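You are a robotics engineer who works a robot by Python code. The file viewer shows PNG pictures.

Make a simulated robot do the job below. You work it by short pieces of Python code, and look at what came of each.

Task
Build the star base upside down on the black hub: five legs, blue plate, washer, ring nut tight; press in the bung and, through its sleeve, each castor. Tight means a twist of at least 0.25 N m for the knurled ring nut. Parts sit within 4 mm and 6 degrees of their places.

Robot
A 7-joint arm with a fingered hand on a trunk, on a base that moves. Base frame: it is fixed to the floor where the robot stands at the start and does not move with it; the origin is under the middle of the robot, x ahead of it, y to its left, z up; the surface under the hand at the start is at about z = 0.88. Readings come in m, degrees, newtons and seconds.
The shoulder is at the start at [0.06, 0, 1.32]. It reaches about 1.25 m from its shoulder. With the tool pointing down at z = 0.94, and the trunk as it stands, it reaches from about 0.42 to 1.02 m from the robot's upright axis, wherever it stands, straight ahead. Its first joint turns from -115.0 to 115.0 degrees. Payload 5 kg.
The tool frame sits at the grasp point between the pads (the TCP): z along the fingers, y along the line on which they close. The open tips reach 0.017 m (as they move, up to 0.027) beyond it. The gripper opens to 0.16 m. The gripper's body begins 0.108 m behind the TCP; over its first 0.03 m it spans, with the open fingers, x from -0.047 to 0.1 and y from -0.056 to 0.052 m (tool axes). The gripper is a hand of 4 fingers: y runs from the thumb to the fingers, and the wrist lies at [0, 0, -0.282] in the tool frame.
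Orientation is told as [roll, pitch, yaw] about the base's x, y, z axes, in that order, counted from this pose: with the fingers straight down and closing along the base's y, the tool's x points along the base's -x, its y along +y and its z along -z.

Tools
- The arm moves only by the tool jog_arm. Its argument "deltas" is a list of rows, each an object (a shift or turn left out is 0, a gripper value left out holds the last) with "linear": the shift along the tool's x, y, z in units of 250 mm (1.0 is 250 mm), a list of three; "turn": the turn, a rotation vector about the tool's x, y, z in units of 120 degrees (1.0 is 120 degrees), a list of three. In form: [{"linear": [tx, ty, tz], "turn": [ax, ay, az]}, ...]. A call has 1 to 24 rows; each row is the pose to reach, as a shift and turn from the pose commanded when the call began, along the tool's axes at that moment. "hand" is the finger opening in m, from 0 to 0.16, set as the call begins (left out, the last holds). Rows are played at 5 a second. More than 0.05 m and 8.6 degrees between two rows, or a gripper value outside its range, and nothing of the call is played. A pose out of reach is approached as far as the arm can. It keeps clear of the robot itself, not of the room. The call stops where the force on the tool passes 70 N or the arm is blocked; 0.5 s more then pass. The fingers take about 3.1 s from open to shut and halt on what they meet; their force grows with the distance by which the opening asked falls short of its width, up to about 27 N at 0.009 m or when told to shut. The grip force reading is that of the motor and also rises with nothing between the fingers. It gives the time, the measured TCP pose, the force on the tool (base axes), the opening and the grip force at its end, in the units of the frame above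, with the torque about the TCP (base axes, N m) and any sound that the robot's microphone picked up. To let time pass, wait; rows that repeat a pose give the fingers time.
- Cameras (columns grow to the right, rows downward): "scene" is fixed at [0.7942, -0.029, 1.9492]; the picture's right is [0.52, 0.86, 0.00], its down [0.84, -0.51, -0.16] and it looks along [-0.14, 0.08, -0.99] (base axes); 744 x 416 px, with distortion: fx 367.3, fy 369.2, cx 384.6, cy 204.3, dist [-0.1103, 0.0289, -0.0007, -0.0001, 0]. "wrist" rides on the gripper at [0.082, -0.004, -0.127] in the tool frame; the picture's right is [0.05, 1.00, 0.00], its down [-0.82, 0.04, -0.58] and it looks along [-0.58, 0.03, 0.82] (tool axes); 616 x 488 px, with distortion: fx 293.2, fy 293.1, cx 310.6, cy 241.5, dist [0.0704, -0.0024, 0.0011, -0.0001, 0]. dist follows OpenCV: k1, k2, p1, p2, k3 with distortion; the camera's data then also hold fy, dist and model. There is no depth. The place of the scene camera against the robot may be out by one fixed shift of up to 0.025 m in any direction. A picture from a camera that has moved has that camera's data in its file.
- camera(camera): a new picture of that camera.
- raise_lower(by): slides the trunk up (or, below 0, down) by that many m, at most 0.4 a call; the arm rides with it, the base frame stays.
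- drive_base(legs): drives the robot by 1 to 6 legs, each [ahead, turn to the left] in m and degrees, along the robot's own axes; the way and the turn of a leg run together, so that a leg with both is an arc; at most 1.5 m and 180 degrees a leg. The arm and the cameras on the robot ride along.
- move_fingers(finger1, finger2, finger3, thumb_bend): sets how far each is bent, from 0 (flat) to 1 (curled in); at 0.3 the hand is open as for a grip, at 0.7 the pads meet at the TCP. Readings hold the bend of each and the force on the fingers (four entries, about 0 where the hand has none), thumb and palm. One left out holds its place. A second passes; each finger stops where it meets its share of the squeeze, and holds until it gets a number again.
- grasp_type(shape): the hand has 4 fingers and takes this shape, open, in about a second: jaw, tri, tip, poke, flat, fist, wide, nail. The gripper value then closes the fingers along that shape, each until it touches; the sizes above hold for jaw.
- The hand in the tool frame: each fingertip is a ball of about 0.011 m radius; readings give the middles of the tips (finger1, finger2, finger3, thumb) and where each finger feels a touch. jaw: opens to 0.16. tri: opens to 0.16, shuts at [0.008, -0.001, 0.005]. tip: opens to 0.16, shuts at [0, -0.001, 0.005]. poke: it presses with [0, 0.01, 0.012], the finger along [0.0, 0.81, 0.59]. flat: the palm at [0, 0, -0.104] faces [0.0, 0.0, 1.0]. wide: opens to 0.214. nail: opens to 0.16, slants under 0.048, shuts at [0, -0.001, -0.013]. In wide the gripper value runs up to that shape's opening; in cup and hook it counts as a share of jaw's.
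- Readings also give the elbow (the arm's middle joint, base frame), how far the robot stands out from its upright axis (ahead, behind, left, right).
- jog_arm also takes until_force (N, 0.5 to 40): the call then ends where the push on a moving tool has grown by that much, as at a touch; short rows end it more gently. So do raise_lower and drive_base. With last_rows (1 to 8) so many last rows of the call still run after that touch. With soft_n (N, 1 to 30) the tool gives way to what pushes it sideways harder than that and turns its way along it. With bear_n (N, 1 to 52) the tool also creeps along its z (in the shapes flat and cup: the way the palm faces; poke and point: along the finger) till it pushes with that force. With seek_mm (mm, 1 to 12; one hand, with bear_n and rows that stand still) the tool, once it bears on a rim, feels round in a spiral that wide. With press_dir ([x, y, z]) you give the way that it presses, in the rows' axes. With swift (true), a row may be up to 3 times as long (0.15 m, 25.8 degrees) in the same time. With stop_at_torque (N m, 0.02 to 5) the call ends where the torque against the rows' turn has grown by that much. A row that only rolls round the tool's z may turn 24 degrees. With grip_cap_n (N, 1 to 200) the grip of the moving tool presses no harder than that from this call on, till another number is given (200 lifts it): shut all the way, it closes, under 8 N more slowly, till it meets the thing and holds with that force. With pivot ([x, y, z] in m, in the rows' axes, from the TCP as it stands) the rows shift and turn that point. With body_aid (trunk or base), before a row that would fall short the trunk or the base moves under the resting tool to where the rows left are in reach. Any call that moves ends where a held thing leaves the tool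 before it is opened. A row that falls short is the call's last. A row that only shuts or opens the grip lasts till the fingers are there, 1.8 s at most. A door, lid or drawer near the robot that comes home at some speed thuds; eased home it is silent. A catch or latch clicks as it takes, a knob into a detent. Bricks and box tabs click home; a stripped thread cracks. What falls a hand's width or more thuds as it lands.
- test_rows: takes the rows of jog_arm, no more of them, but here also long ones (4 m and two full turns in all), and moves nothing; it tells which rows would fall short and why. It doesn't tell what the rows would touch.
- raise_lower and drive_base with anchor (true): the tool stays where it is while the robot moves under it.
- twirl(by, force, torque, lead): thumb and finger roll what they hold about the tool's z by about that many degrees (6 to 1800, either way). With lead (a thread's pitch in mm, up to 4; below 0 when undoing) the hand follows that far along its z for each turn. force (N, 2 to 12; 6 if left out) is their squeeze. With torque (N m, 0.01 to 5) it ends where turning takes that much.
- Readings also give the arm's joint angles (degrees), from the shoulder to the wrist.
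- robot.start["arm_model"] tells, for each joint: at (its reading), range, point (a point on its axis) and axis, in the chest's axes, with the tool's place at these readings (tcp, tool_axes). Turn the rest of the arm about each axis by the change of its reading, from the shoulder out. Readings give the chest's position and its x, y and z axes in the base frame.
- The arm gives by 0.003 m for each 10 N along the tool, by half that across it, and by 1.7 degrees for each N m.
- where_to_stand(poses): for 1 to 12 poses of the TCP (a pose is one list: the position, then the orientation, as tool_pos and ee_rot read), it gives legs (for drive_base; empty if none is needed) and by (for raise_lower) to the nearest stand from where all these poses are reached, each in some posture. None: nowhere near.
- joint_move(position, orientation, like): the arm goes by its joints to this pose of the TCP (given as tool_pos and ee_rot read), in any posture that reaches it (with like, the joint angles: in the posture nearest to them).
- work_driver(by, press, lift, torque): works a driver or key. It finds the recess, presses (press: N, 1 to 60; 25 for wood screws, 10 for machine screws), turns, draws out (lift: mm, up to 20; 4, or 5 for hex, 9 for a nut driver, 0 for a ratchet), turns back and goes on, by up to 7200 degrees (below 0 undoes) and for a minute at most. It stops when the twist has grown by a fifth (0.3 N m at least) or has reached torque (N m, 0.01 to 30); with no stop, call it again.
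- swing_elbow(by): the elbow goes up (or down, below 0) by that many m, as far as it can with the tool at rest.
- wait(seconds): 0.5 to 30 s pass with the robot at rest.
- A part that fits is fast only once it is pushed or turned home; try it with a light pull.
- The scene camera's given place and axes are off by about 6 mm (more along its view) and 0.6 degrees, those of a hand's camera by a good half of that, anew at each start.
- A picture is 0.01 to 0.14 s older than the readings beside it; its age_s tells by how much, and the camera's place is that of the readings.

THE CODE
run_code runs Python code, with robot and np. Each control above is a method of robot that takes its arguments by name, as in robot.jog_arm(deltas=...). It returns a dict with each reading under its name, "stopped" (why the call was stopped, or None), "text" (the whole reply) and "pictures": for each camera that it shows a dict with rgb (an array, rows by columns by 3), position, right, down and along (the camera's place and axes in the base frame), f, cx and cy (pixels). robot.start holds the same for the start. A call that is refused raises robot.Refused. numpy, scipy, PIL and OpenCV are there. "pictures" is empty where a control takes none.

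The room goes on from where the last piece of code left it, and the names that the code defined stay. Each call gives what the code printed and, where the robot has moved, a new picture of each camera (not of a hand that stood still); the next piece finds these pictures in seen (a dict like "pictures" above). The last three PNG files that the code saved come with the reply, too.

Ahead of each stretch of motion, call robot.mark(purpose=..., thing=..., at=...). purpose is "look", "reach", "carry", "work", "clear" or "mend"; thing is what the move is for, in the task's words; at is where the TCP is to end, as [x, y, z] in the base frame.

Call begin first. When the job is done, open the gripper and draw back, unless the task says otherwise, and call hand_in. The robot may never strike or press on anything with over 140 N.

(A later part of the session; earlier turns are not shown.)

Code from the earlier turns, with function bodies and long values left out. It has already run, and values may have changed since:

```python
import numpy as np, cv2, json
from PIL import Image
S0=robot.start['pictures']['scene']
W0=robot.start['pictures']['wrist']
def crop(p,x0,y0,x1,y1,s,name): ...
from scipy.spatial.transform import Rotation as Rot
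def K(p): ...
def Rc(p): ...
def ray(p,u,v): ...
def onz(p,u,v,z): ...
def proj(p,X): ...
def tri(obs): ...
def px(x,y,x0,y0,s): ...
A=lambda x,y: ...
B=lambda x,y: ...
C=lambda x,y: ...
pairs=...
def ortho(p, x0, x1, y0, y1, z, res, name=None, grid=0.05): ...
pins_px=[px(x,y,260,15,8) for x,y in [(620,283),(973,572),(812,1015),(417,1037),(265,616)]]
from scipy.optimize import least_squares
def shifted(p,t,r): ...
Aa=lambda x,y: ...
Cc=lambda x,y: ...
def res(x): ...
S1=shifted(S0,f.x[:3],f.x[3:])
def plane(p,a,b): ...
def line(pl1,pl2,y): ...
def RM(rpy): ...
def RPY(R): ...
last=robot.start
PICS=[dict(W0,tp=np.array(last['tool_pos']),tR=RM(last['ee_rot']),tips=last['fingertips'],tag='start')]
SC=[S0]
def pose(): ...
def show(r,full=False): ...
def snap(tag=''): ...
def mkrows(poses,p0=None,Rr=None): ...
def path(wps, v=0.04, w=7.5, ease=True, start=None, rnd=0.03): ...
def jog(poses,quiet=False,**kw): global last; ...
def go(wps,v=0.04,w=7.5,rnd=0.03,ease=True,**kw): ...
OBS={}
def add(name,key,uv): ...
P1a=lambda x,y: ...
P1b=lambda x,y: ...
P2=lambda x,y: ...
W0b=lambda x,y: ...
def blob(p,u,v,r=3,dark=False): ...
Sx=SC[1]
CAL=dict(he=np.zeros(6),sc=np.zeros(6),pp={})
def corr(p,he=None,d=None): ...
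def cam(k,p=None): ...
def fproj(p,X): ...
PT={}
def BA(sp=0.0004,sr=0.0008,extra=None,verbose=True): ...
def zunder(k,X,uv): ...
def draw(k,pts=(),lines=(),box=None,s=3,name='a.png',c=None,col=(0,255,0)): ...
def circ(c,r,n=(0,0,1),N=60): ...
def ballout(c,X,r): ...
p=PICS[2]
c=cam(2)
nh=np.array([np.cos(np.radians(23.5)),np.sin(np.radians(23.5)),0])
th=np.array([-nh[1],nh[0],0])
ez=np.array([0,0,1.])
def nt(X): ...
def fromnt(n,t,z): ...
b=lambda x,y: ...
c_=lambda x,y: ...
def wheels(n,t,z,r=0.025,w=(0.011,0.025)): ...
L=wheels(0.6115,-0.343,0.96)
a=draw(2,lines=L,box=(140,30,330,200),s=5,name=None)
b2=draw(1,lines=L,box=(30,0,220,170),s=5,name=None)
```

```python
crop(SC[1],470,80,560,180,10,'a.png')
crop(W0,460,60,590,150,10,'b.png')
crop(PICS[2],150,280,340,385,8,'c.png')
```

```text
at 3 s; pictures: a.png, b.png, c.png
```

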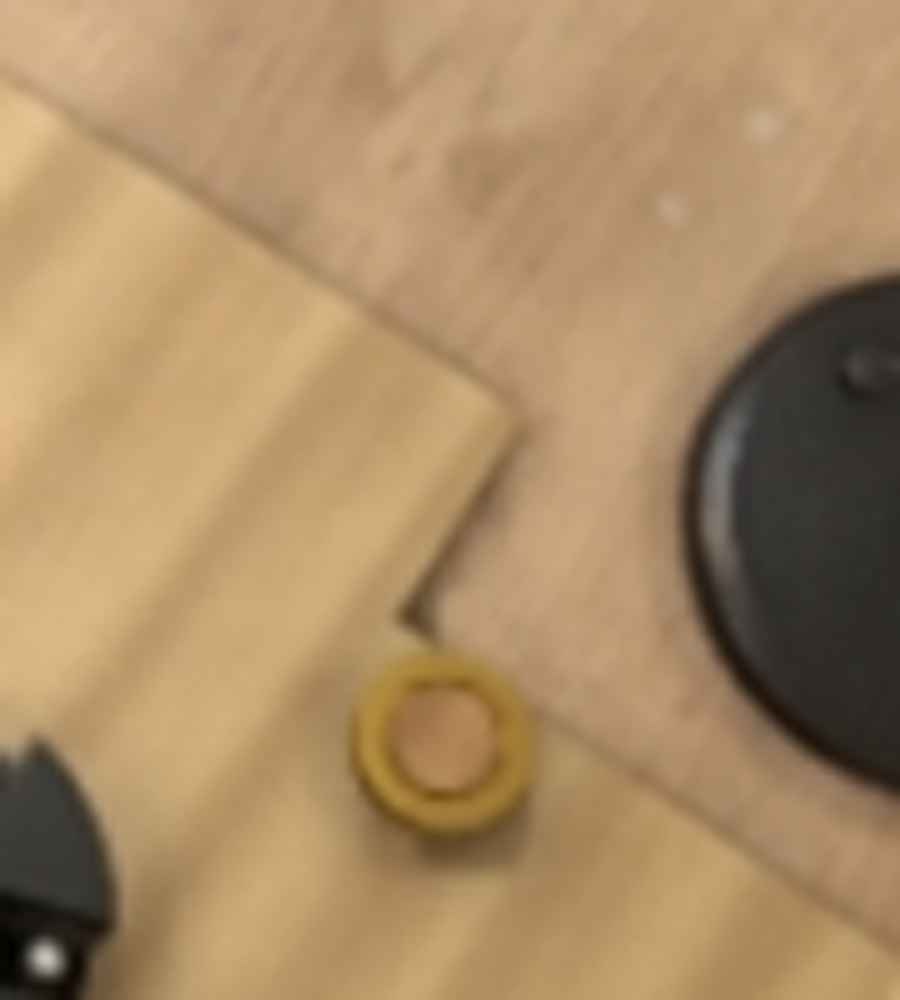

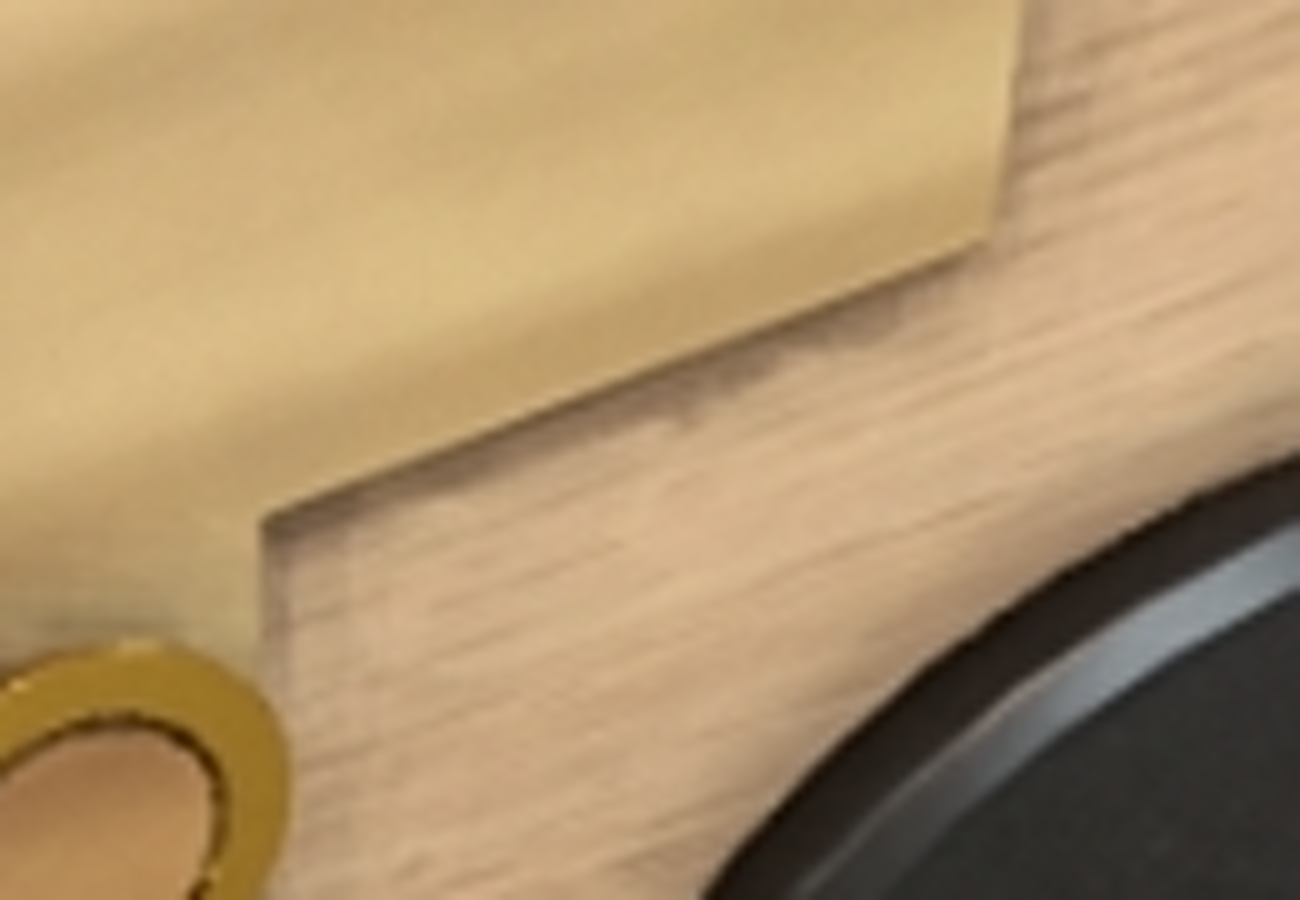

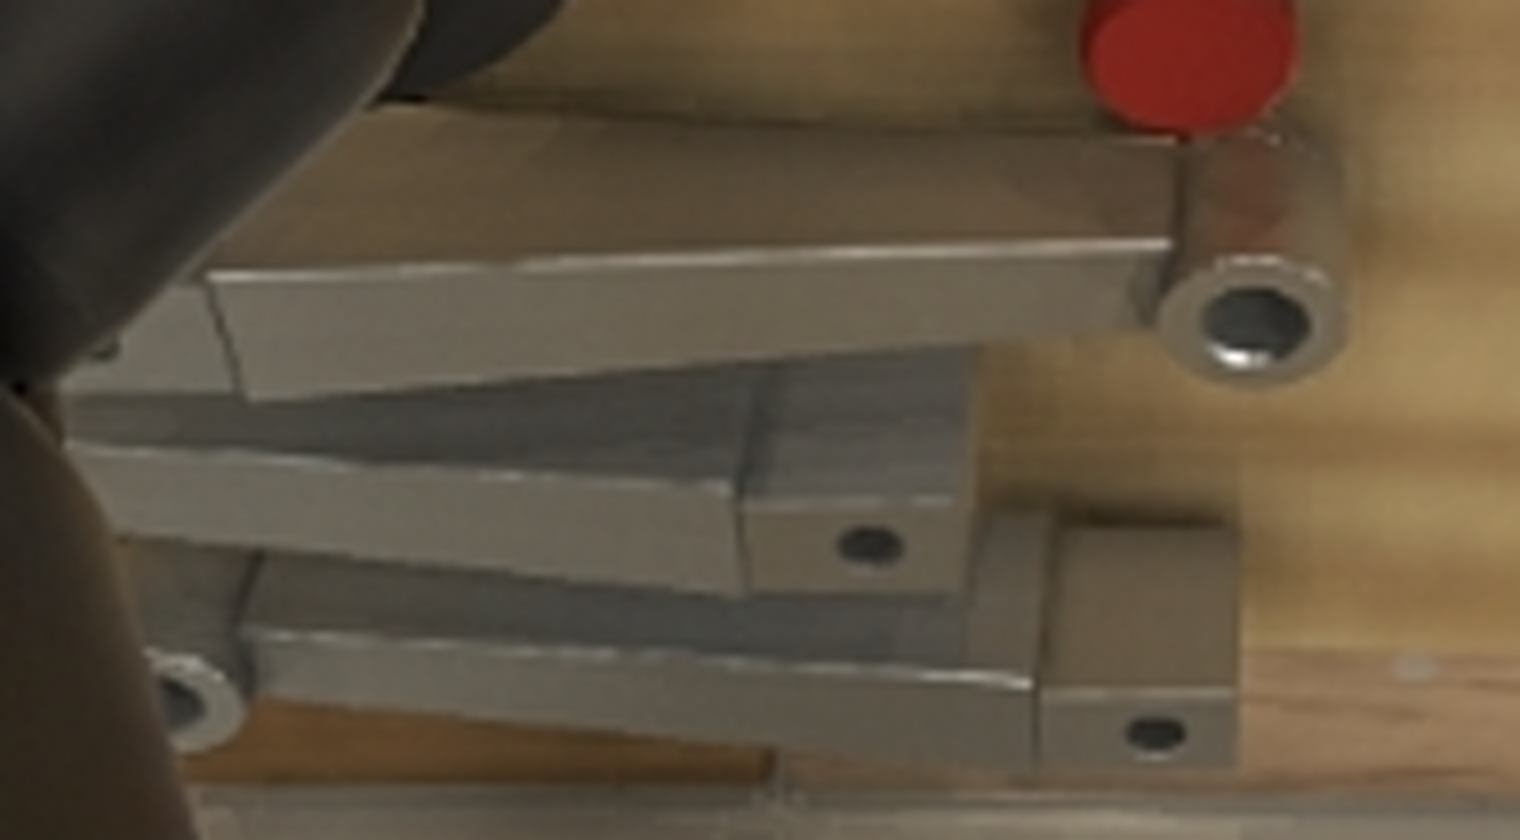

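```python
for s,w in [((513,412),(992,238)),((398,618),(262,520))]:
    print(tri([(cam('S'),*px(*s,470,80,10)),(cam(0),*px(*w,460,60,10))]))
def onplane(c,uv,n,d):
    r=ray(c,*uv);o=c['position'];return o+r*(d-n@o)/(n@r)
q=lambda x,y:px(x,y,150,280,8)
for nm,uv,n in [('L5 root top',(1235,692),0.9721-0.012),('L5 root bot',(1240,530),0.9721-0.012),('L5 arm top',(1032,682),0.9721-0.0143),('L5 arm bot',(1052,510),0.9721-0.0143),
 ('L3 tip top',(1170,245),0.869-0.010),('L3 tip bot',(1172,140),0.869-0.010),('L3 arm top',(208,276),0.869-0.0143),('L3 mid bot',(700,122),0.869-0.012),('L3 mid bot2',(400,100),0.869-0.0135),('L3 mid top',(700,262),0.869-0.012)]:
    print(nm,nt(onplane(cam(2),q(*uv),nh,n)))
for uv in [(583,945),(667,948),(565,1005),(680,1005),(624,190),(691,190),(657,147),(657,236)]:
    print(uv,nt(onz(cam(2),*P2(*uv),0.921 if uv[1] in(945,948) else 0.9284 if uv[1]>900 else 0.9354)))
for n in ['L1a','L1b','L1c','L1d']: print(n,nt(PT[n]))
```

```text
(array([0.654 , 0.5403, 0.9045]), [array([0., 0.]), array([ 0.1, -0.1])])
(array([0.6881, 0.4764, 0.8927]), [array([-0.1,  0.2]), array([ 0.7, -0.1])])
L5 root top [ 0.9601 -0.2828  0.9337]
L5 root bot [ 0.9601 -0.2824  0.9009]
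L5 arm top [ 0.9578 -0.3188  0.934 ]
L5 arm bot [ 0.9578 -0.3183  0.8991]
L3 tip top [ 0.859  -0.2965  0.9216]
L3 tip bot [ 0.859  -0.2971  0.8988]
L3 arm top [ 0.8547 -0.4398  0.9352]
L3 mid bot [ 0.857  -0.375   0.8994]
L3 mid bot2 [ 0.8555 -0.4238  0.8974]
L3 mid top [ 0.857  -0.3689  0.929 ]
(583, 945) [ 0.7452 -0.2988  0.921 ]
(667, 948) [ 0.7452 -0.2765  0.921 ]
(565, 1005) [ 0.7597 -0.3031  0.9284]
(680, 1005) [ 0.7584 -0.2725  0.9284]
(624, 190) [ 0.5807 -0.2932  0.9354]
(691, 190) [ 0.5802 -0.2819  0.9354]
(657, 147) [ 0.5747 -0.2879  0.9354]
(657, 236) [ 0.5868 -0.2873  0.9354]
L1a [ 0.566  -0.2996  0.9347]
L1b [ 0.5659 -0.2759  0.9345]
L1c [ 0.6026 -0.3023  0.9335]
L1d [ 0.6026 -0.2737  0.934 ]
at 3 s; pictures: none, as the robot has not moved
```

```python
g=fromnt(0.664,-0.2878,0.922)
robot.mark(purpose='reach',thing='leg',at=list(g))
R1=RM([0,0,23.4])
r=go([(g+[0,0,0.07],R1),(g,R1)],v=0.03,hand=0.045)
snap('at leg1')
print(r['fingertips'])
```

```text
{'t': 4.7, 'tool_pos': [0.7221, 0.0013, 0.9215], 'ee_rot': [-0.2, -0.1, 23.5], 'wrist_force': [-0.6, -0.5, -0.1], 'wrist_torque': [0.0, -0.03, 0.0], 'width': 0.0458, 'grip_force': 0.0, 'finger forces': [0.1, 0.0, 0.0, 0.0, 0.0, 0.0]} STOP: None
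   ["joints allow a turn about the tool's z of: [340.0, -110.0]"]
pic 3 at leg1
[[0.0304, 0.0334, 0.0064], [0.0, 0.0334, 0.0062], [-0.0301, 0.033, 0.0061], [-0.0004, -0.0357, 0.0036]]
at 5 s; pictures: scene, wrist
```

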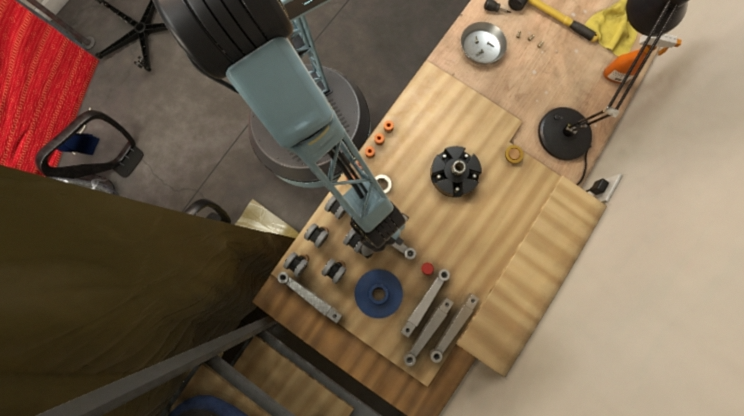

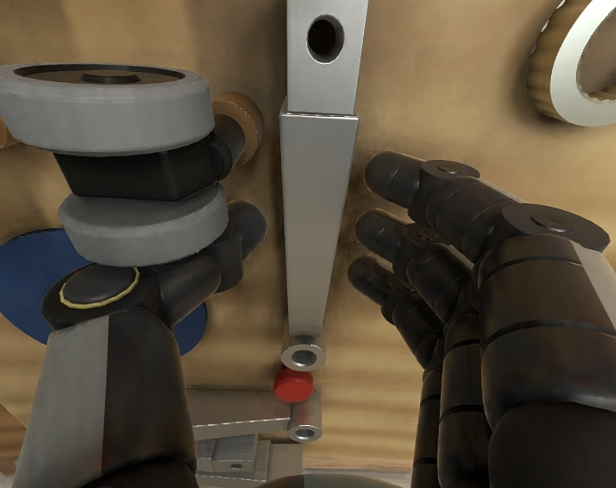

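```python
def grip(w,n=1,**kw):
    global last
    r=robot.jog_arm(deltas=[{'linear':[0,0,0],'turn':[0,0,0]}]*n,hand=w,**kw); last=r; show(r); print(r['fingertips']); return r
r=grip(0.0)
snap('gripped1')
p,R=pose()
robot.mark(purpose='carry',thing='leg',at=[0.784,0.368,0.935])
r=go([(p+[0,0,0.05],R1),(p+[0.012,0.04,0.10],R1)],v=0.035)
print(r['fingertips'])
snap('lift1')
Image.fromarray(np.hstack([PICS[4]['rgb'],PICS[5]['rgb']])).save('a.png')
```

```text
{'t': 6.8, 'tool_pos': [0.7222, 0.0015, 0.9216], 'ee_rot': [-0.1, -0.1, 23.5], 'wrist_force': [-0.6, -0.4, 0.6], 'wrist_torque': [0.06, 0.0, -0.02], 'width': 0.0235, 'grip_force': 27.4, 'finger forces': [8.1, 7.8, 7.9, 0.0, 23.7, 0.0]} STOP: None
   ['mean force: [-0.1, 0.33, 0.02]', 'touch: [[0.0306, 0.0148, 0.0066], [0.0, 0.0127, 0.0063], [-0.03, 0.0119, 0.0058], [0.0, -0.0128, 0.0026]]', "joints allow a turn about the tool's z of: [340.0, -110.0]"]
[[0.0298, 0.022, 0.0062], [-0.0003, 0.0208, 0.0064], [-0.03, 0.0198, 0.007], [-0.0007, -0.0221, 0.003]]
pic 4 gripped1
{'t': 8.3, 'tool_pos': [0.7336, 0.0399, 1.0208], 'ee_rot': [-0.2, 0.0, 23.5], 'wrist_force': [0.5, 0.7, -2.5], 'wrist_torque': [0.01, 0.05, 0.0], 'width': 0.0233, 'grip_force': 26.8, 'finger forces': [8.2, 7.6, 7.7, 0.1, 23.5, 0.0]} STOP: None
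   ['touch: [[0.0308, 0.0131, 0.0063], [-0.0002, 0.0129, 0.0059], [-0.0301, 0.0124, 0.0057], [-0.0004, -0.0128, 0.0028]]', "joints allow a turn about the tool's z of: [330.0, -110.0]"]
[[0.0298, 0.022, 0.0062], [-0.0003, 0.0208, 0.0064], [-0.0304, 0.0209, 0.0056], [-0.0007, -0.0221, 0.003]]
pic 5 lift1
at 8 s; pictures: scene, wrist, a.png
```

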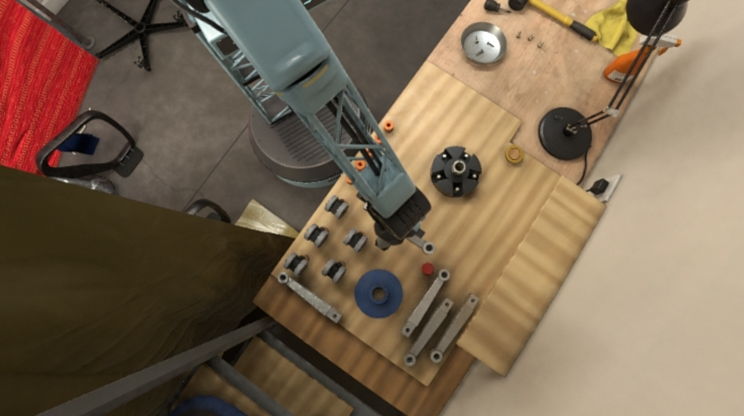

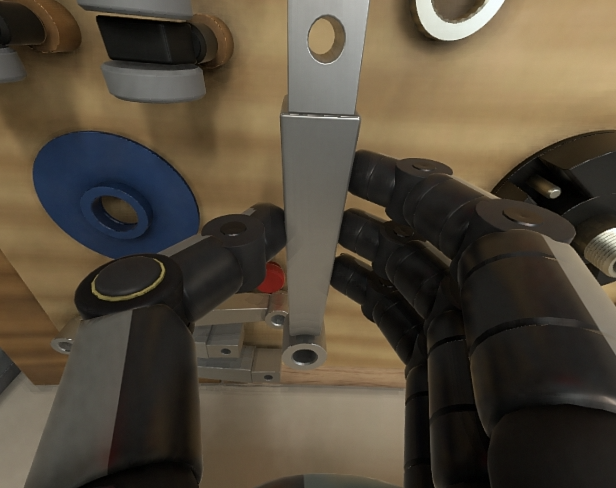

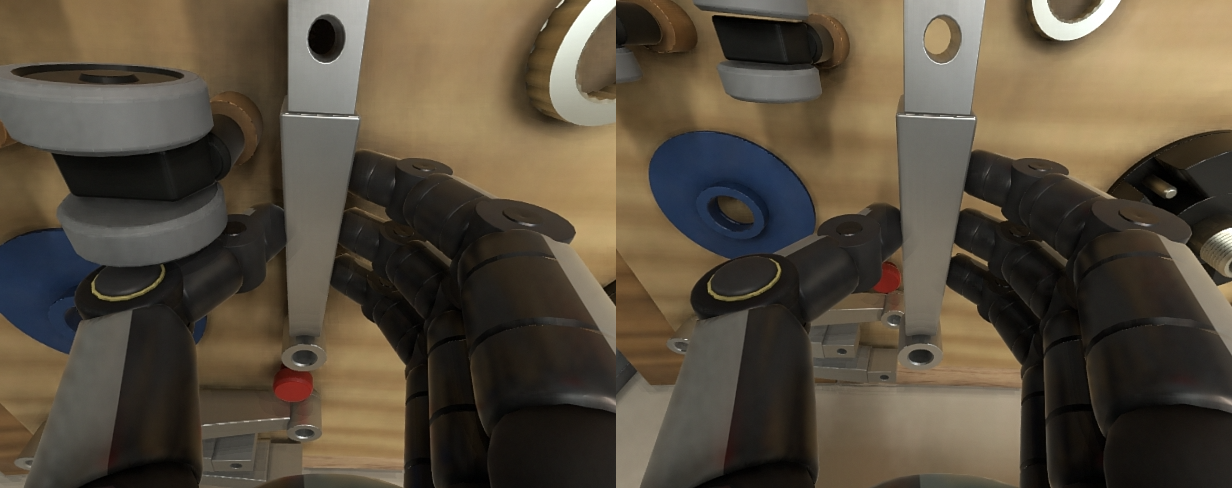

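```python
a=crop(PICS[5],270,0,380,130,7,'t.png');b_=crop(PICS[5],270,290,350,420,7,'t.png')
Image.fromarray(np.hstack([a,b_])).save('a.png')
crop(PICS[5],480,120,616,300,7,'b.png')
a=crop(PICS[3],270,0,380,130,7,'t.png');b_=crop(PICS[3],210,355,340,485,7,'t.png')
Image.fromarray(np.hstack([a,b_])).save('c.png')
for p in PICS[3:]:
    print(p['tR'].T@(p['position']-p['tp']), (p['tR'].T@Rc(p)).T.ravel())
```

```text
[ 0.0842 -0.0048 -0.1278] [ 0.051   0.9987 -0.0005 -0.8167  0.0414 -0.5755 -0.5748  0.0298  0.8178]
[ 0.0845 -0.0046 -0.1278] [ 0.0504  0.9987  0.0006 -0.8161  0.0416 -0.5764 -0.5757  0.0287  0.8172]
[ 0.0826 -0.004  -0.1288] [ 0.0505  0.9988 -0.0011 -0.8157  0.0405 -0.5769 -0.5762  0.03    0.8168]
at 8 s; pictures: b.png, t.png, c.png
```

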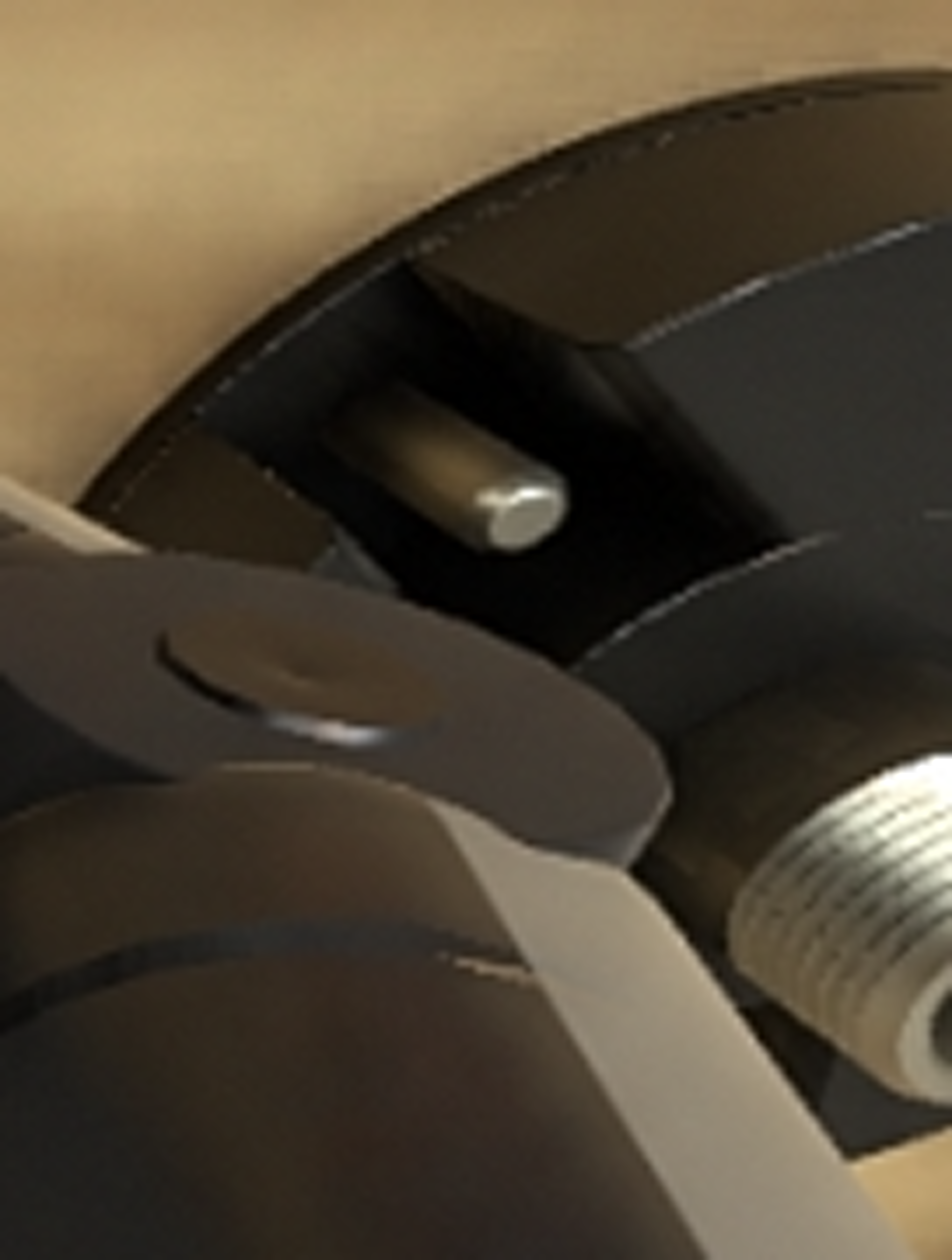

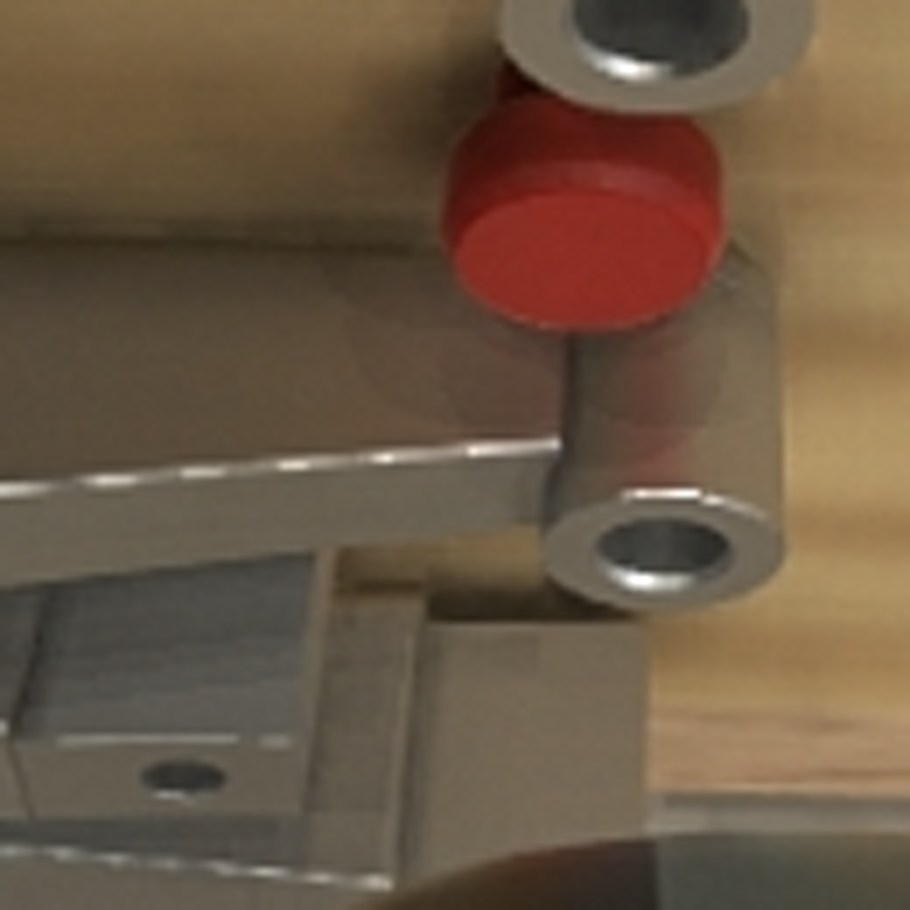

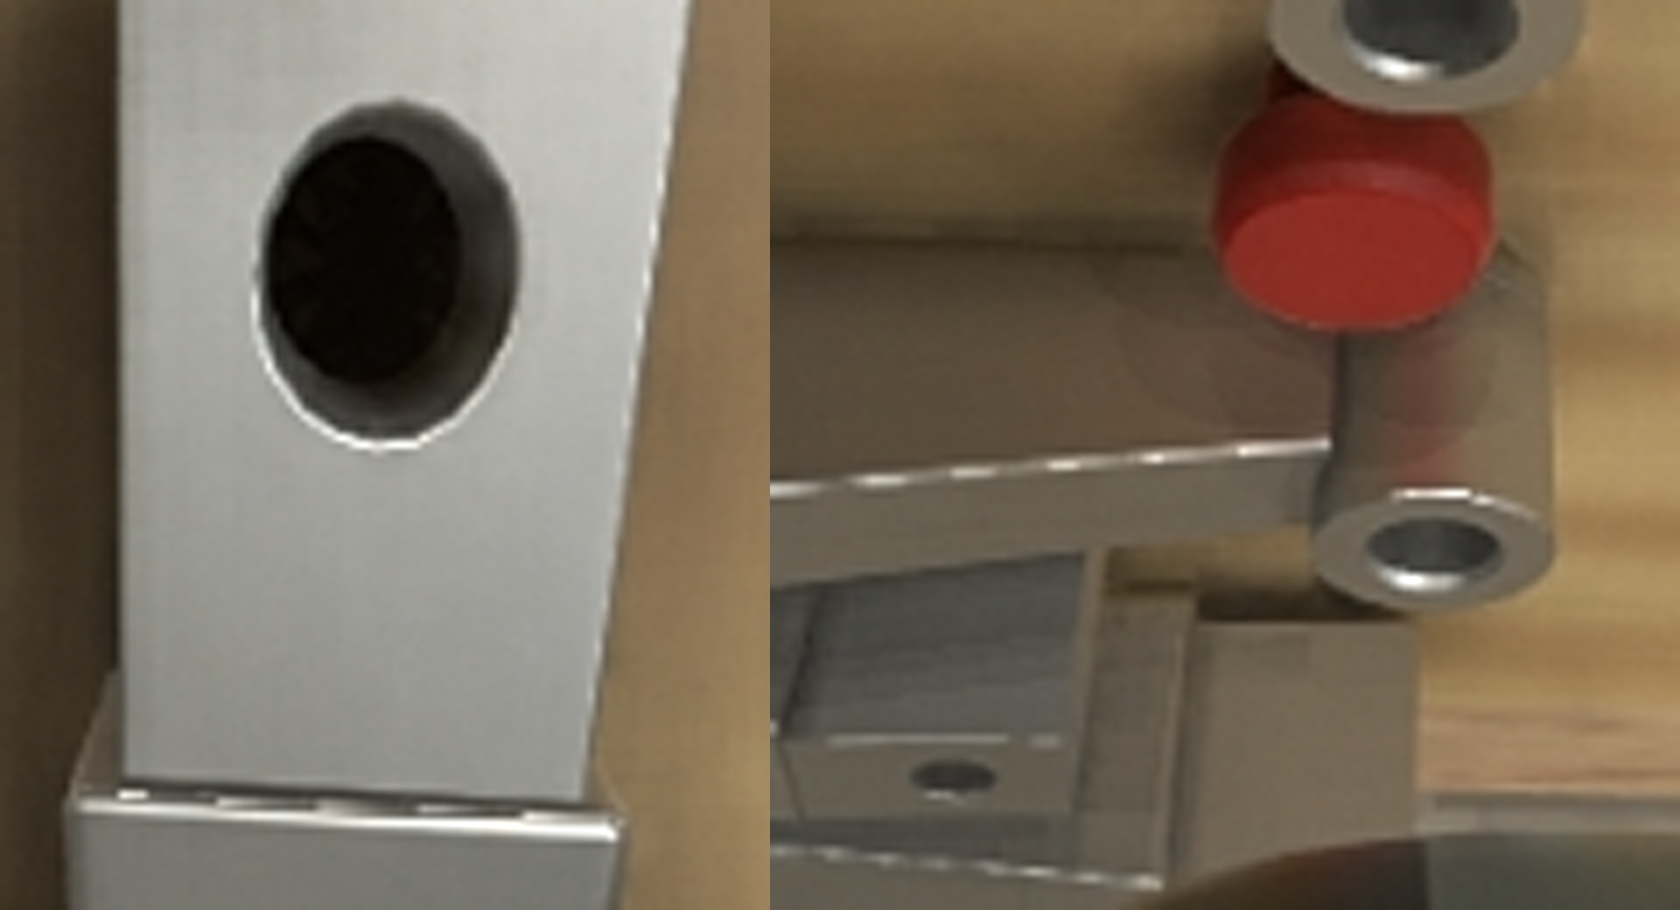

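```python
def crop(p,x0,y0,x1,y1,s,name=None):
    im=p['rgb'] if isinstance(p,dict) else p
    a=cv2.resize(np.ascontiguousarray(im[y0:y1,x0:x1]),None,fx=s,fy=s,interpolation=cv2.INTER_CUBIC)
    if name: Image.fromarray(a).save(name)
    return a
def side(ims,name):
    h=max(i.shape[0] for i in ims); Image.fromarray(np.hstack([np.pad(i,((0,h-i.shape[0]),(0,0),(0,0))) for i in ims])).save(name)
add('L1h',3,px(387,272,270,0,7));add('L3s',3,px(664,552,210,355,7));add('L4h',3,px(183,778,210,355,7))
add('L1c',3,px(68,810,270,0,7));add('L1d',3,px(627,833,270,0,7))
add('p257',5,px(526,517,480,120,7))
from scipy.ndimage import map_coordinates, gaussian_filter
def edges(c,X,Tn,rng=2.5,pol=0,chan=None,thr=4,sig=0.6):
    # X model points, Tn tangents (3D): find the strongest edge along the picture normal
    im=c['rgb'].astype(float)
    g=[gaussian_filter(im[...,i],sig) for i in range(3)] if chan is None else [gaussian_filter(im@np.array(chan,float),sig)]
    uv=fproj(c,X);t=fproj(c,X+Tn*1e-4)-uv;t/=np.linalg.norm(t,axis=1)[:,None];n=np.stack([t[:,1],-t[:,0]],1)
    s=np.arange(-rng-.25,rng+.26,0.125); P=uv[:,None]+n[:,None]*s[None,:,None]
    V=np.array([map_coordinates(a,[P[...,1],P[...,0]],order=3,mode='nearest') for a in g]); G=(V[...,4:]-V[...,:-4])/0.5
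    M=np.sqrt((G**2).mean(0)) if pol==0 else pol*G.mean(0)
    j=M.argmax(1); ss=s[2:-2][j]; H,Wd=im.shape[:2]
    ok=(M.max(1)>thr)&(j>0)&(j<M.shape[1]-1)&(uv[:,0]>2)&(uv[:,0]<Wd-3)&(uv[:,1]>2)&(uv[:,1]<H-3)
    return uv+n*ss[:,None],n,ok
def arc(c,r,a0=0,a1=360,N=48,R=np.eye(3)):
    t=np.radians(np.linspace(a0,a1,N,endpoint=(a1-a0)<360)); X=np.stack([np.cos(t),np.sin(t),0*t],1);T=np.stack([-np.sin(t),np.cos(t),0*t],1)
    return np.array(c)+r*X@R.T,T@R.T
def seg(a,b,N=12):
    a=np.array(a,float);b=np.array(b,float);s=np.linspace(0,1,N)[:,None];return a+(b-a)*s,np.tile((b-a)/np.linalg.norm(b-a),(N,1))
def cat(*L): return np.vstack([l[0] for l in L]),np.vstack([l[1] for l in L])
def efit(model,x0,cams,prior=None,rngs=(4,2.5,1.5),sc=None,**kw):
    # model(x,i)->(X,T) for camera i
    x=np.array(x0,float);x00=x.copy()
    for rg in rngs:
        E=[edges(c,*model(x,i),rng=rg,**kw) for i,c in enumerate(cams)]
        def res(x):
            r=[((fproj(c,model(x,i)[0])-e[0])*e[1]).sum(1)[e[2]] for i,(c,e) in enumerate(zip(cams,E))]
            if prior is not None: r.append((x-x00)/np.array(prior))
            return np.concatenate(r)
        f=least_squares(res,x,loss='cauchy',f_scale=0.5,x_scale=sc if sc is not None else 1e-3);x=f.x
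    return x,float(np.median(np.abs(f.fun))),[int(e[2].sum()) for e in E]
def fitcirc(c,X,r,a0=0,a1=360,freer=True,**kw):
    m=lambda x,i:arc([x[0],x[1],X[2]],x[2] if freer else r,a0,a1)
    x,e,n=efit(m,[X[0],X[1],r],[c],prior=[.1,.1,.1],**kw); return np.array([x[0],x[1],X[2]]),x[2],e,n
for k in (2,3):
    a=fitcirc(cam(k),PT['L1s'],0.0085);b_=fitcirc(cam(k),PT['L1s'],0.015,-100,140);h=fitcirc(cam(k),PT['L1h'],0.0058);print(k,a,b_,h)
    if k==3: add('L1s',3,fproj(cam(3),b_[0])[0])
BA()
```

```text
2 (array([0.8108, 0.039 , 0.9284]), np.float64(0.008553301472900305), 0.25252605440026293, [48]) (array([0.8116, 0.0388, 0.9284]), np.float64(0.01538543648483766), 0.10650850472735107, [48]) (array([ 0.6471, -0.0323,  0.9354]), np.float64(0.005743476163021327), 0.11688967764842029, [48])
3 (array([0.8108, 0.04  , 0.9284]), np.float64(0.008520616741082237), 0.3732706509838916, [48]) (array([0.8117, 0.04  , 0.9284]), np.float64(0.015458000610275182), 0.12137416256425584, [45]) (array([ 0.6463, -0.0317,  0.9354]), np.float64(0.005897670002957681), 0.23054954509173897, [48])
0 rms 0.11 []
1 rms 0.16 []
2 rms 0.26 [('L1h', array([-0.1, -0.7])), ('L1c', array([-0.1,  0.8]))]
3 rms 0.16 []
5 rms 0.13 []
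S rms 0.14 []
cost 23.890063522743038 he [-0.0001  0.0004  0.0003  0.0033  0.0022  0.0008] [0.0017 0.0018 0.0019 0.0028 0.0022 0.0027] 
sc [ 0.005  -0.0014 -0.0008 -0.0059 -0.0021 -0.0057]
[[ 0.19 -0.04 -0.02 -0.08 -0.08  0.31]
 [-0.51 -0.11  0.11  0.04  0.76 -0.51]
 [ 0.21  0.61  0.27  0.45 -0.16  0.33]
 [ 0.36 -0.17 -0.16  0.02 -0.58 -0.38]
 [-0.32 -0.17 -0.19 -0.32  0.27  0.25]]
L1h [ 0.6473 -0.0316  0.9367] [1.8 1.7 2.2]
L1s [0.8106 0.0391 0.9298] [1.6 1.5 2.2]
L3s [0.9093 0.0877 0.929 ] [1.6 1.5 2.3]
L4h [0.9799 0.0504 0.9353] [1.6 1.5 2.3]
L5h [1.009  0.1159 0.9349] [1.7 1.5 2.5]
hubtop [0.682  0.2764 0.9699] [1.9 1.7 3.1]
washer [0.7285 0.4613 0.9052] [2.2 2.3 3.7]
p186 [0.6278 0.2707 0.9286] [2.  1.8 2.5]
p114 [0.6595 0.3256 0.9288] [2.  1.8 2.5]
p42 [0.722  0.3122 0.9295] [2.  1.7 3.2]
p330 [0.7283 0.2486 0.9293] [1.8 1.6 2.5]
p257 [0.6698 0.2231 0.9302] [1.8 1.7 2.3]
L5s [ 1.0823 -0.0461  0.9298] [2.  1.6 2.8]
spot [1.0424 0.189  0.8822] [2.  1.5 2.8]
L1c [ 0.6737 -0.0359  0.936 ] [1.8 1.7 2.2]
L1d [ 0.662  -0.0097  0.936 ] [1.8 1.7 2.2]
L1a [ 0.639  -0.048   0.9366] [1.8 1.7 2.2]
L1b [ 0.6295 -0.0265  0.9363] [1.8 1.8 2.2]
at 8 s; pictures: none, as the robot has not moved
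```

```python
PN=['p42','p114','p186','p257','p330']
def hubfit():
    P=np.array([PT[n] for n in PN]);c=P.mean(0)
    a=np.degrees(np.arctan2(P[:,1]-c[1],P[:,0]-c[0]))%360-72*np.arange(5)
    return c,np.linalg.norm((P-c)[:,:2],axis=1).mean(),a.mean()
HC,HR,HA=hubfit();print(HC,HR,HA)
# mean camera-in-tool (corrected)
def camtool():
    T=np.mean([p['tR'].T@(cam(i)['position']-p['tp']) for i,p in enumerate(PICS)],0)
    Rm=Rot.from_matrix([p['tR'].T@Rc(cam(i)) for i,p in enumerate(PICS)]).mean().as_matrix();return T,Rm
CT,CR=camtool();print(CT,CR.T)
def toolcam(k):
    q=dict(PICS[k] if isinstance(k,int) else k);q['position']=CT;q['right'],q['down'],q['along']=CR.T;return q
def truepose(k):
    c=cam(k);R=Rc(c)@CR.T;return c['position']-R@CT,R
p3,R3=truepose(3)
hT=R3.T@(PT['L1h']-p3);sT=R3.T@(PT['L1s']-p3);print(hT,sT)
for k in (3,4,5):
    print(k,fitcirc(toolcam(k),hT,0.0058,rngs=(2,1.5)),fitcirc(toolcam(k),sT,0.0153,140,400))
# hub overlay
def rim(z,r): return circ([HC[0],HC[1],z],r)
for k,uvs in [(0,[px(*q,260,15,8) for q in[(515,148),(740,135),(1074,420),(1108,652),(945,1043),(797,1153),(440,1167),(295,1078),(140,710),(180,482)]]),(1,[P1b(*q) for q in[(772,160),(970,200),(1132,515),(1068,712),(295,1027),(195,918),(208,570),(340,385)]])]:
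    print([np.round(np.linalg.norm((onz(cam(k),*uv,0.93)-HC)[:2]),4) for uv in uvs])
print(tri([(cam(0),*px(1108,652,260,15,8)),(cam(1),*P1b(1068,712))]),tri([(cam(0),*px(440,1167,260,15,8)),(cam(1),*P1b(295,1027))]))
```

```text
[0.6815 0.276  0.9293] 0.05416723300104269 41.70234254829226
[ 0.0835 -0.0044 -0.1277] [[ 0.052   0.9986 -0.002 ]
 [-0.8178  0.0415 -0.574 ]
 [-0.5731  0.0315  0.8189]]
[ 0.0815  0.0003 -0.0155] [-0.0964  0.0002 -0.0084]
3 (array([ 0.0814,  0.0004, -0.0155]), np.float64(0.005816060076982631), 0.23444486070768988, [48]) (array([-0.0965,  0.0002, -0.0084]), np.float64(0.01518210744026263), 0.13367179180212302, [48])
4 (array([ 0.0815,  0.0006, -0.0155]), np.float64(0.005839562749290221), 0.1497961321723198, [48]) (array([-0.0966,  0.0003, -0.0084]), np.float64(0.015091829616972505), 0.210919215175811, [47])
5 (array([ 0.0814,  0.0006, -0.0155]), np.float64(0.005897496677632241), 0.10825286875696616, [47]) (array([-0.0968,  0.0015, -0.0084]), np.float64(0.016442043926856425), 0.2622685296701472, [45])
[np.float64(0.0703), np.float64(0.0704), np.float64(0.0721), np.float64(0.0721), np.float64(0.0728), np.float64(0.0728), np.float64(0.0716), np.float64(0.0719), np.float64(0.0713), np.float64(0.0707)]
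[np.float64(0.071), np.float64(0.0715), np.float64(0.0734), np.float64(0.0735), np.float64(0.071), np.float64(0.0706), np.float64(0.0694), np.float64(0.0685)]
(array([0.6677, 0.3462, 0.9326]), [array([ 0.1, -0.4]), array([-0.2,  0.4])]) (array([0.7471, 0.2535, 0.9369]), [array([0. , 0.1]), array([ 0. , -0.1])])
at 8 s; pictures: none, as the robot has not moved
```

```python
def pinpos(az): return np.array([HC[0]+HR*np.cos(np.radians(az)),HC[1]+HR*np.sin(np.radians(az)),HC[2]])
hT=np.array([0.0814,0.0006,-0.0155]);sT=np.array([-0.0966,0.0004,-0.0084])
def legplace(hT,sT,az,ztop,Rg):
    # Rg: a tool orientation in which the leg is level; turn it about z so that the leg points along az
    d=Rg@(sT-hT);R=Rot.from_euler('z',az-np.degrees(np.arctan2(d[1],d[0])),degrees=True).as_matrix()@Rg
    P=pinpos(az);P[2]=ztop;return P-R@hT,R
pt,Rt=legplace(hT,sT,HA,0.98,R1);print(pt,RPY(Rt))
robot.mark(purpose='carry',thing='leg',at=list(pt-[0,0,0.04]))
r=go([(pt+[-0.004,-0.03,0.055],Rt),(pt+[0,0,0.025],Rt),(pt,Rt)],v=0.045)
snap('over slot42')
k=len(PICS)-1
p,R=truepose(k);print(p,RPY(R),p+R@hT,pinpos(HA))
draw(k,lines=[circ(pinpos(HA),0.003),circ(pinpos(HA),0.0045),rim(0.935,0.071),circ(p+R@(hT+[0,0,0.034]),0.0057)],box=(200,0,450,170),s=6)
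```

```text
[0.783  0.3658 0.9645] [ 0.      0.     41.7667]
{'t': 11.0, 'tool_pos': [0.7839, 0.3677, 0.9652], 'ee_rot': [0.2, 0.1, 41.8], 'wrist_force': [0.8, 0.0, -4.1], 'wrist_torque': [0.01, -0.03, -0.01], 'width': 0.0233, 'grip_force': 26.8, 'finger forces': [8.0, 7.6, 7.6, 0.1, 23.1, 0.1]} STOP: None
   ['touch: [[0.031, 0.0143, 0.0062], [-0.0005, 0.013, 0.0061], [-0.0302, 0.0126, 0.0067], [0.0, -0.0132, 0.0027]]', "joints allow a turn about the tool's z of: [310.0, -100.0]"]
pic 6 over slot42
[0.7842 0.3676 0.9645] [ 0.2318 -0.049  41.9468] [0.7233 0.3136 0.98  ] [0.7219 0.3121 0.9293]
at 11 s; pictures: scene, wrist, a.png
```

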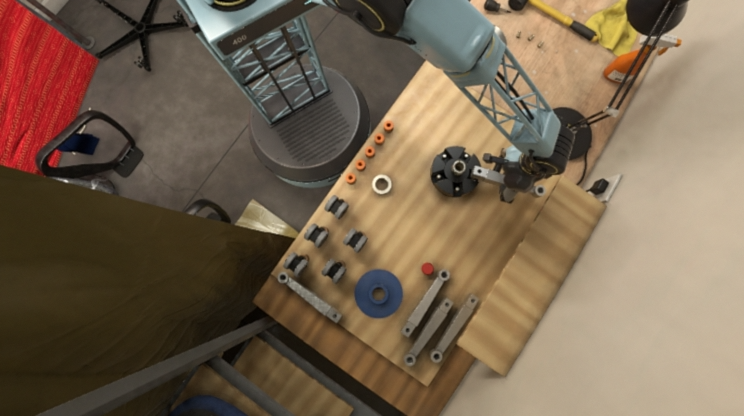

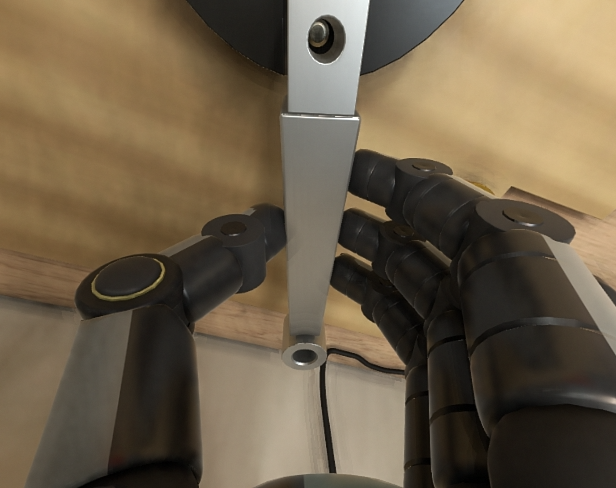

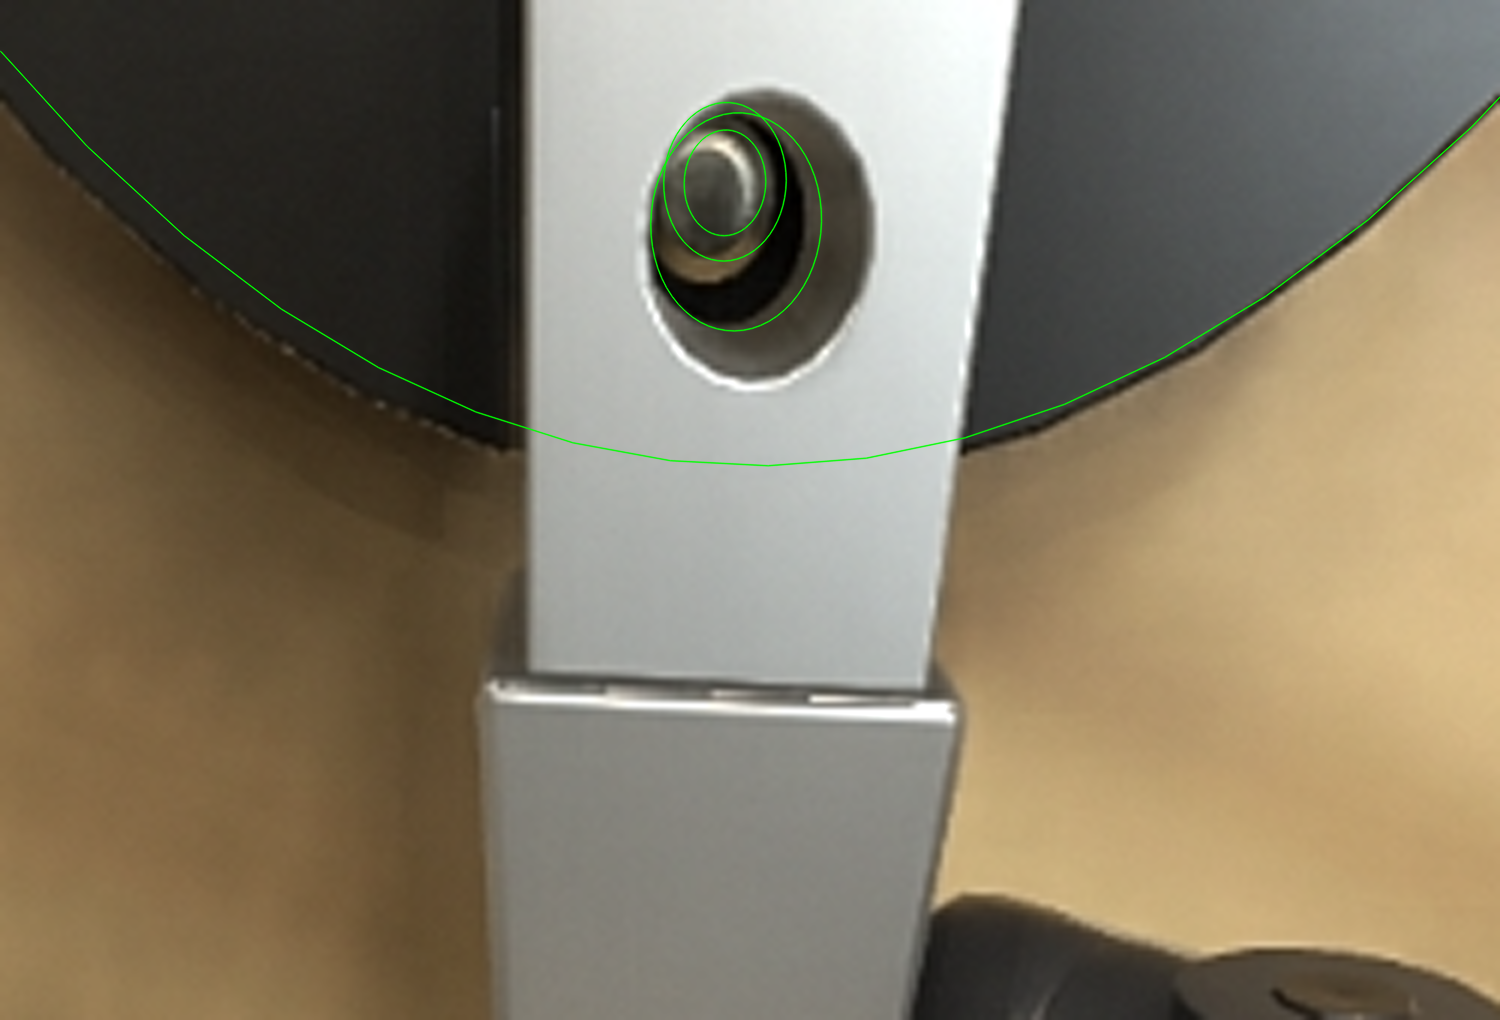

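```python
k=6;c=cam(k)
uvp=px(712,186,200,0,6);uvh=px(722,218,200,0,6)
Pp=onz(c,*uvp,HC[2]);Ph=onz(c,*uvh,0.946);print(Pp,Ph,Pp-Ph)
add('p42',6,uvp)
d=(Pp-Ph)*[1,1,0]
p,R=pose()
robot.mark(purpose='carry',thing='leg',at=list(p+d-[0,0,0.04]))
r=jog([(p+d+[0,0,-z],R) for z in (0.004,0.009,0.014,0.019,0.024,0.029,0.033,0.037,0.040,0.043,0.046)],until_force=6)
snap('in slot42')
```

```text
[0.7227 0.3115 0.9293] [0.7236 0.3128 0.946 ] [-0.001  -0.0013 -0.0167]
{'t': 13.4, 'tool_pos': [0.7849, 0.3659, 0.921], 'ee_rot': [0.2, 0.0, 41.8], 'wrist_force': [0.1, 0.6, 2.8], 'wrist_torque': [0.02, 0.01, 0.0], 'width': 0.0238, 'grip_force': 26.9, 'finger forces': [8.4, 8.3, 8.3, 0.1, 24.7, 0.0]} STOP: None
   ['touch: [[0.0311, 0.0143, 0.0061], [0.0002, 0.0132, 0.006], [-0.0301, 0.0117, 0.0058], [0.0007, -0.0131, 0.0029]]', "joints allow a turn about the tool's z of: [310.0, -100.0]"]
pic 7 in slot42
at 13 s; pictures: scene, wrist
```

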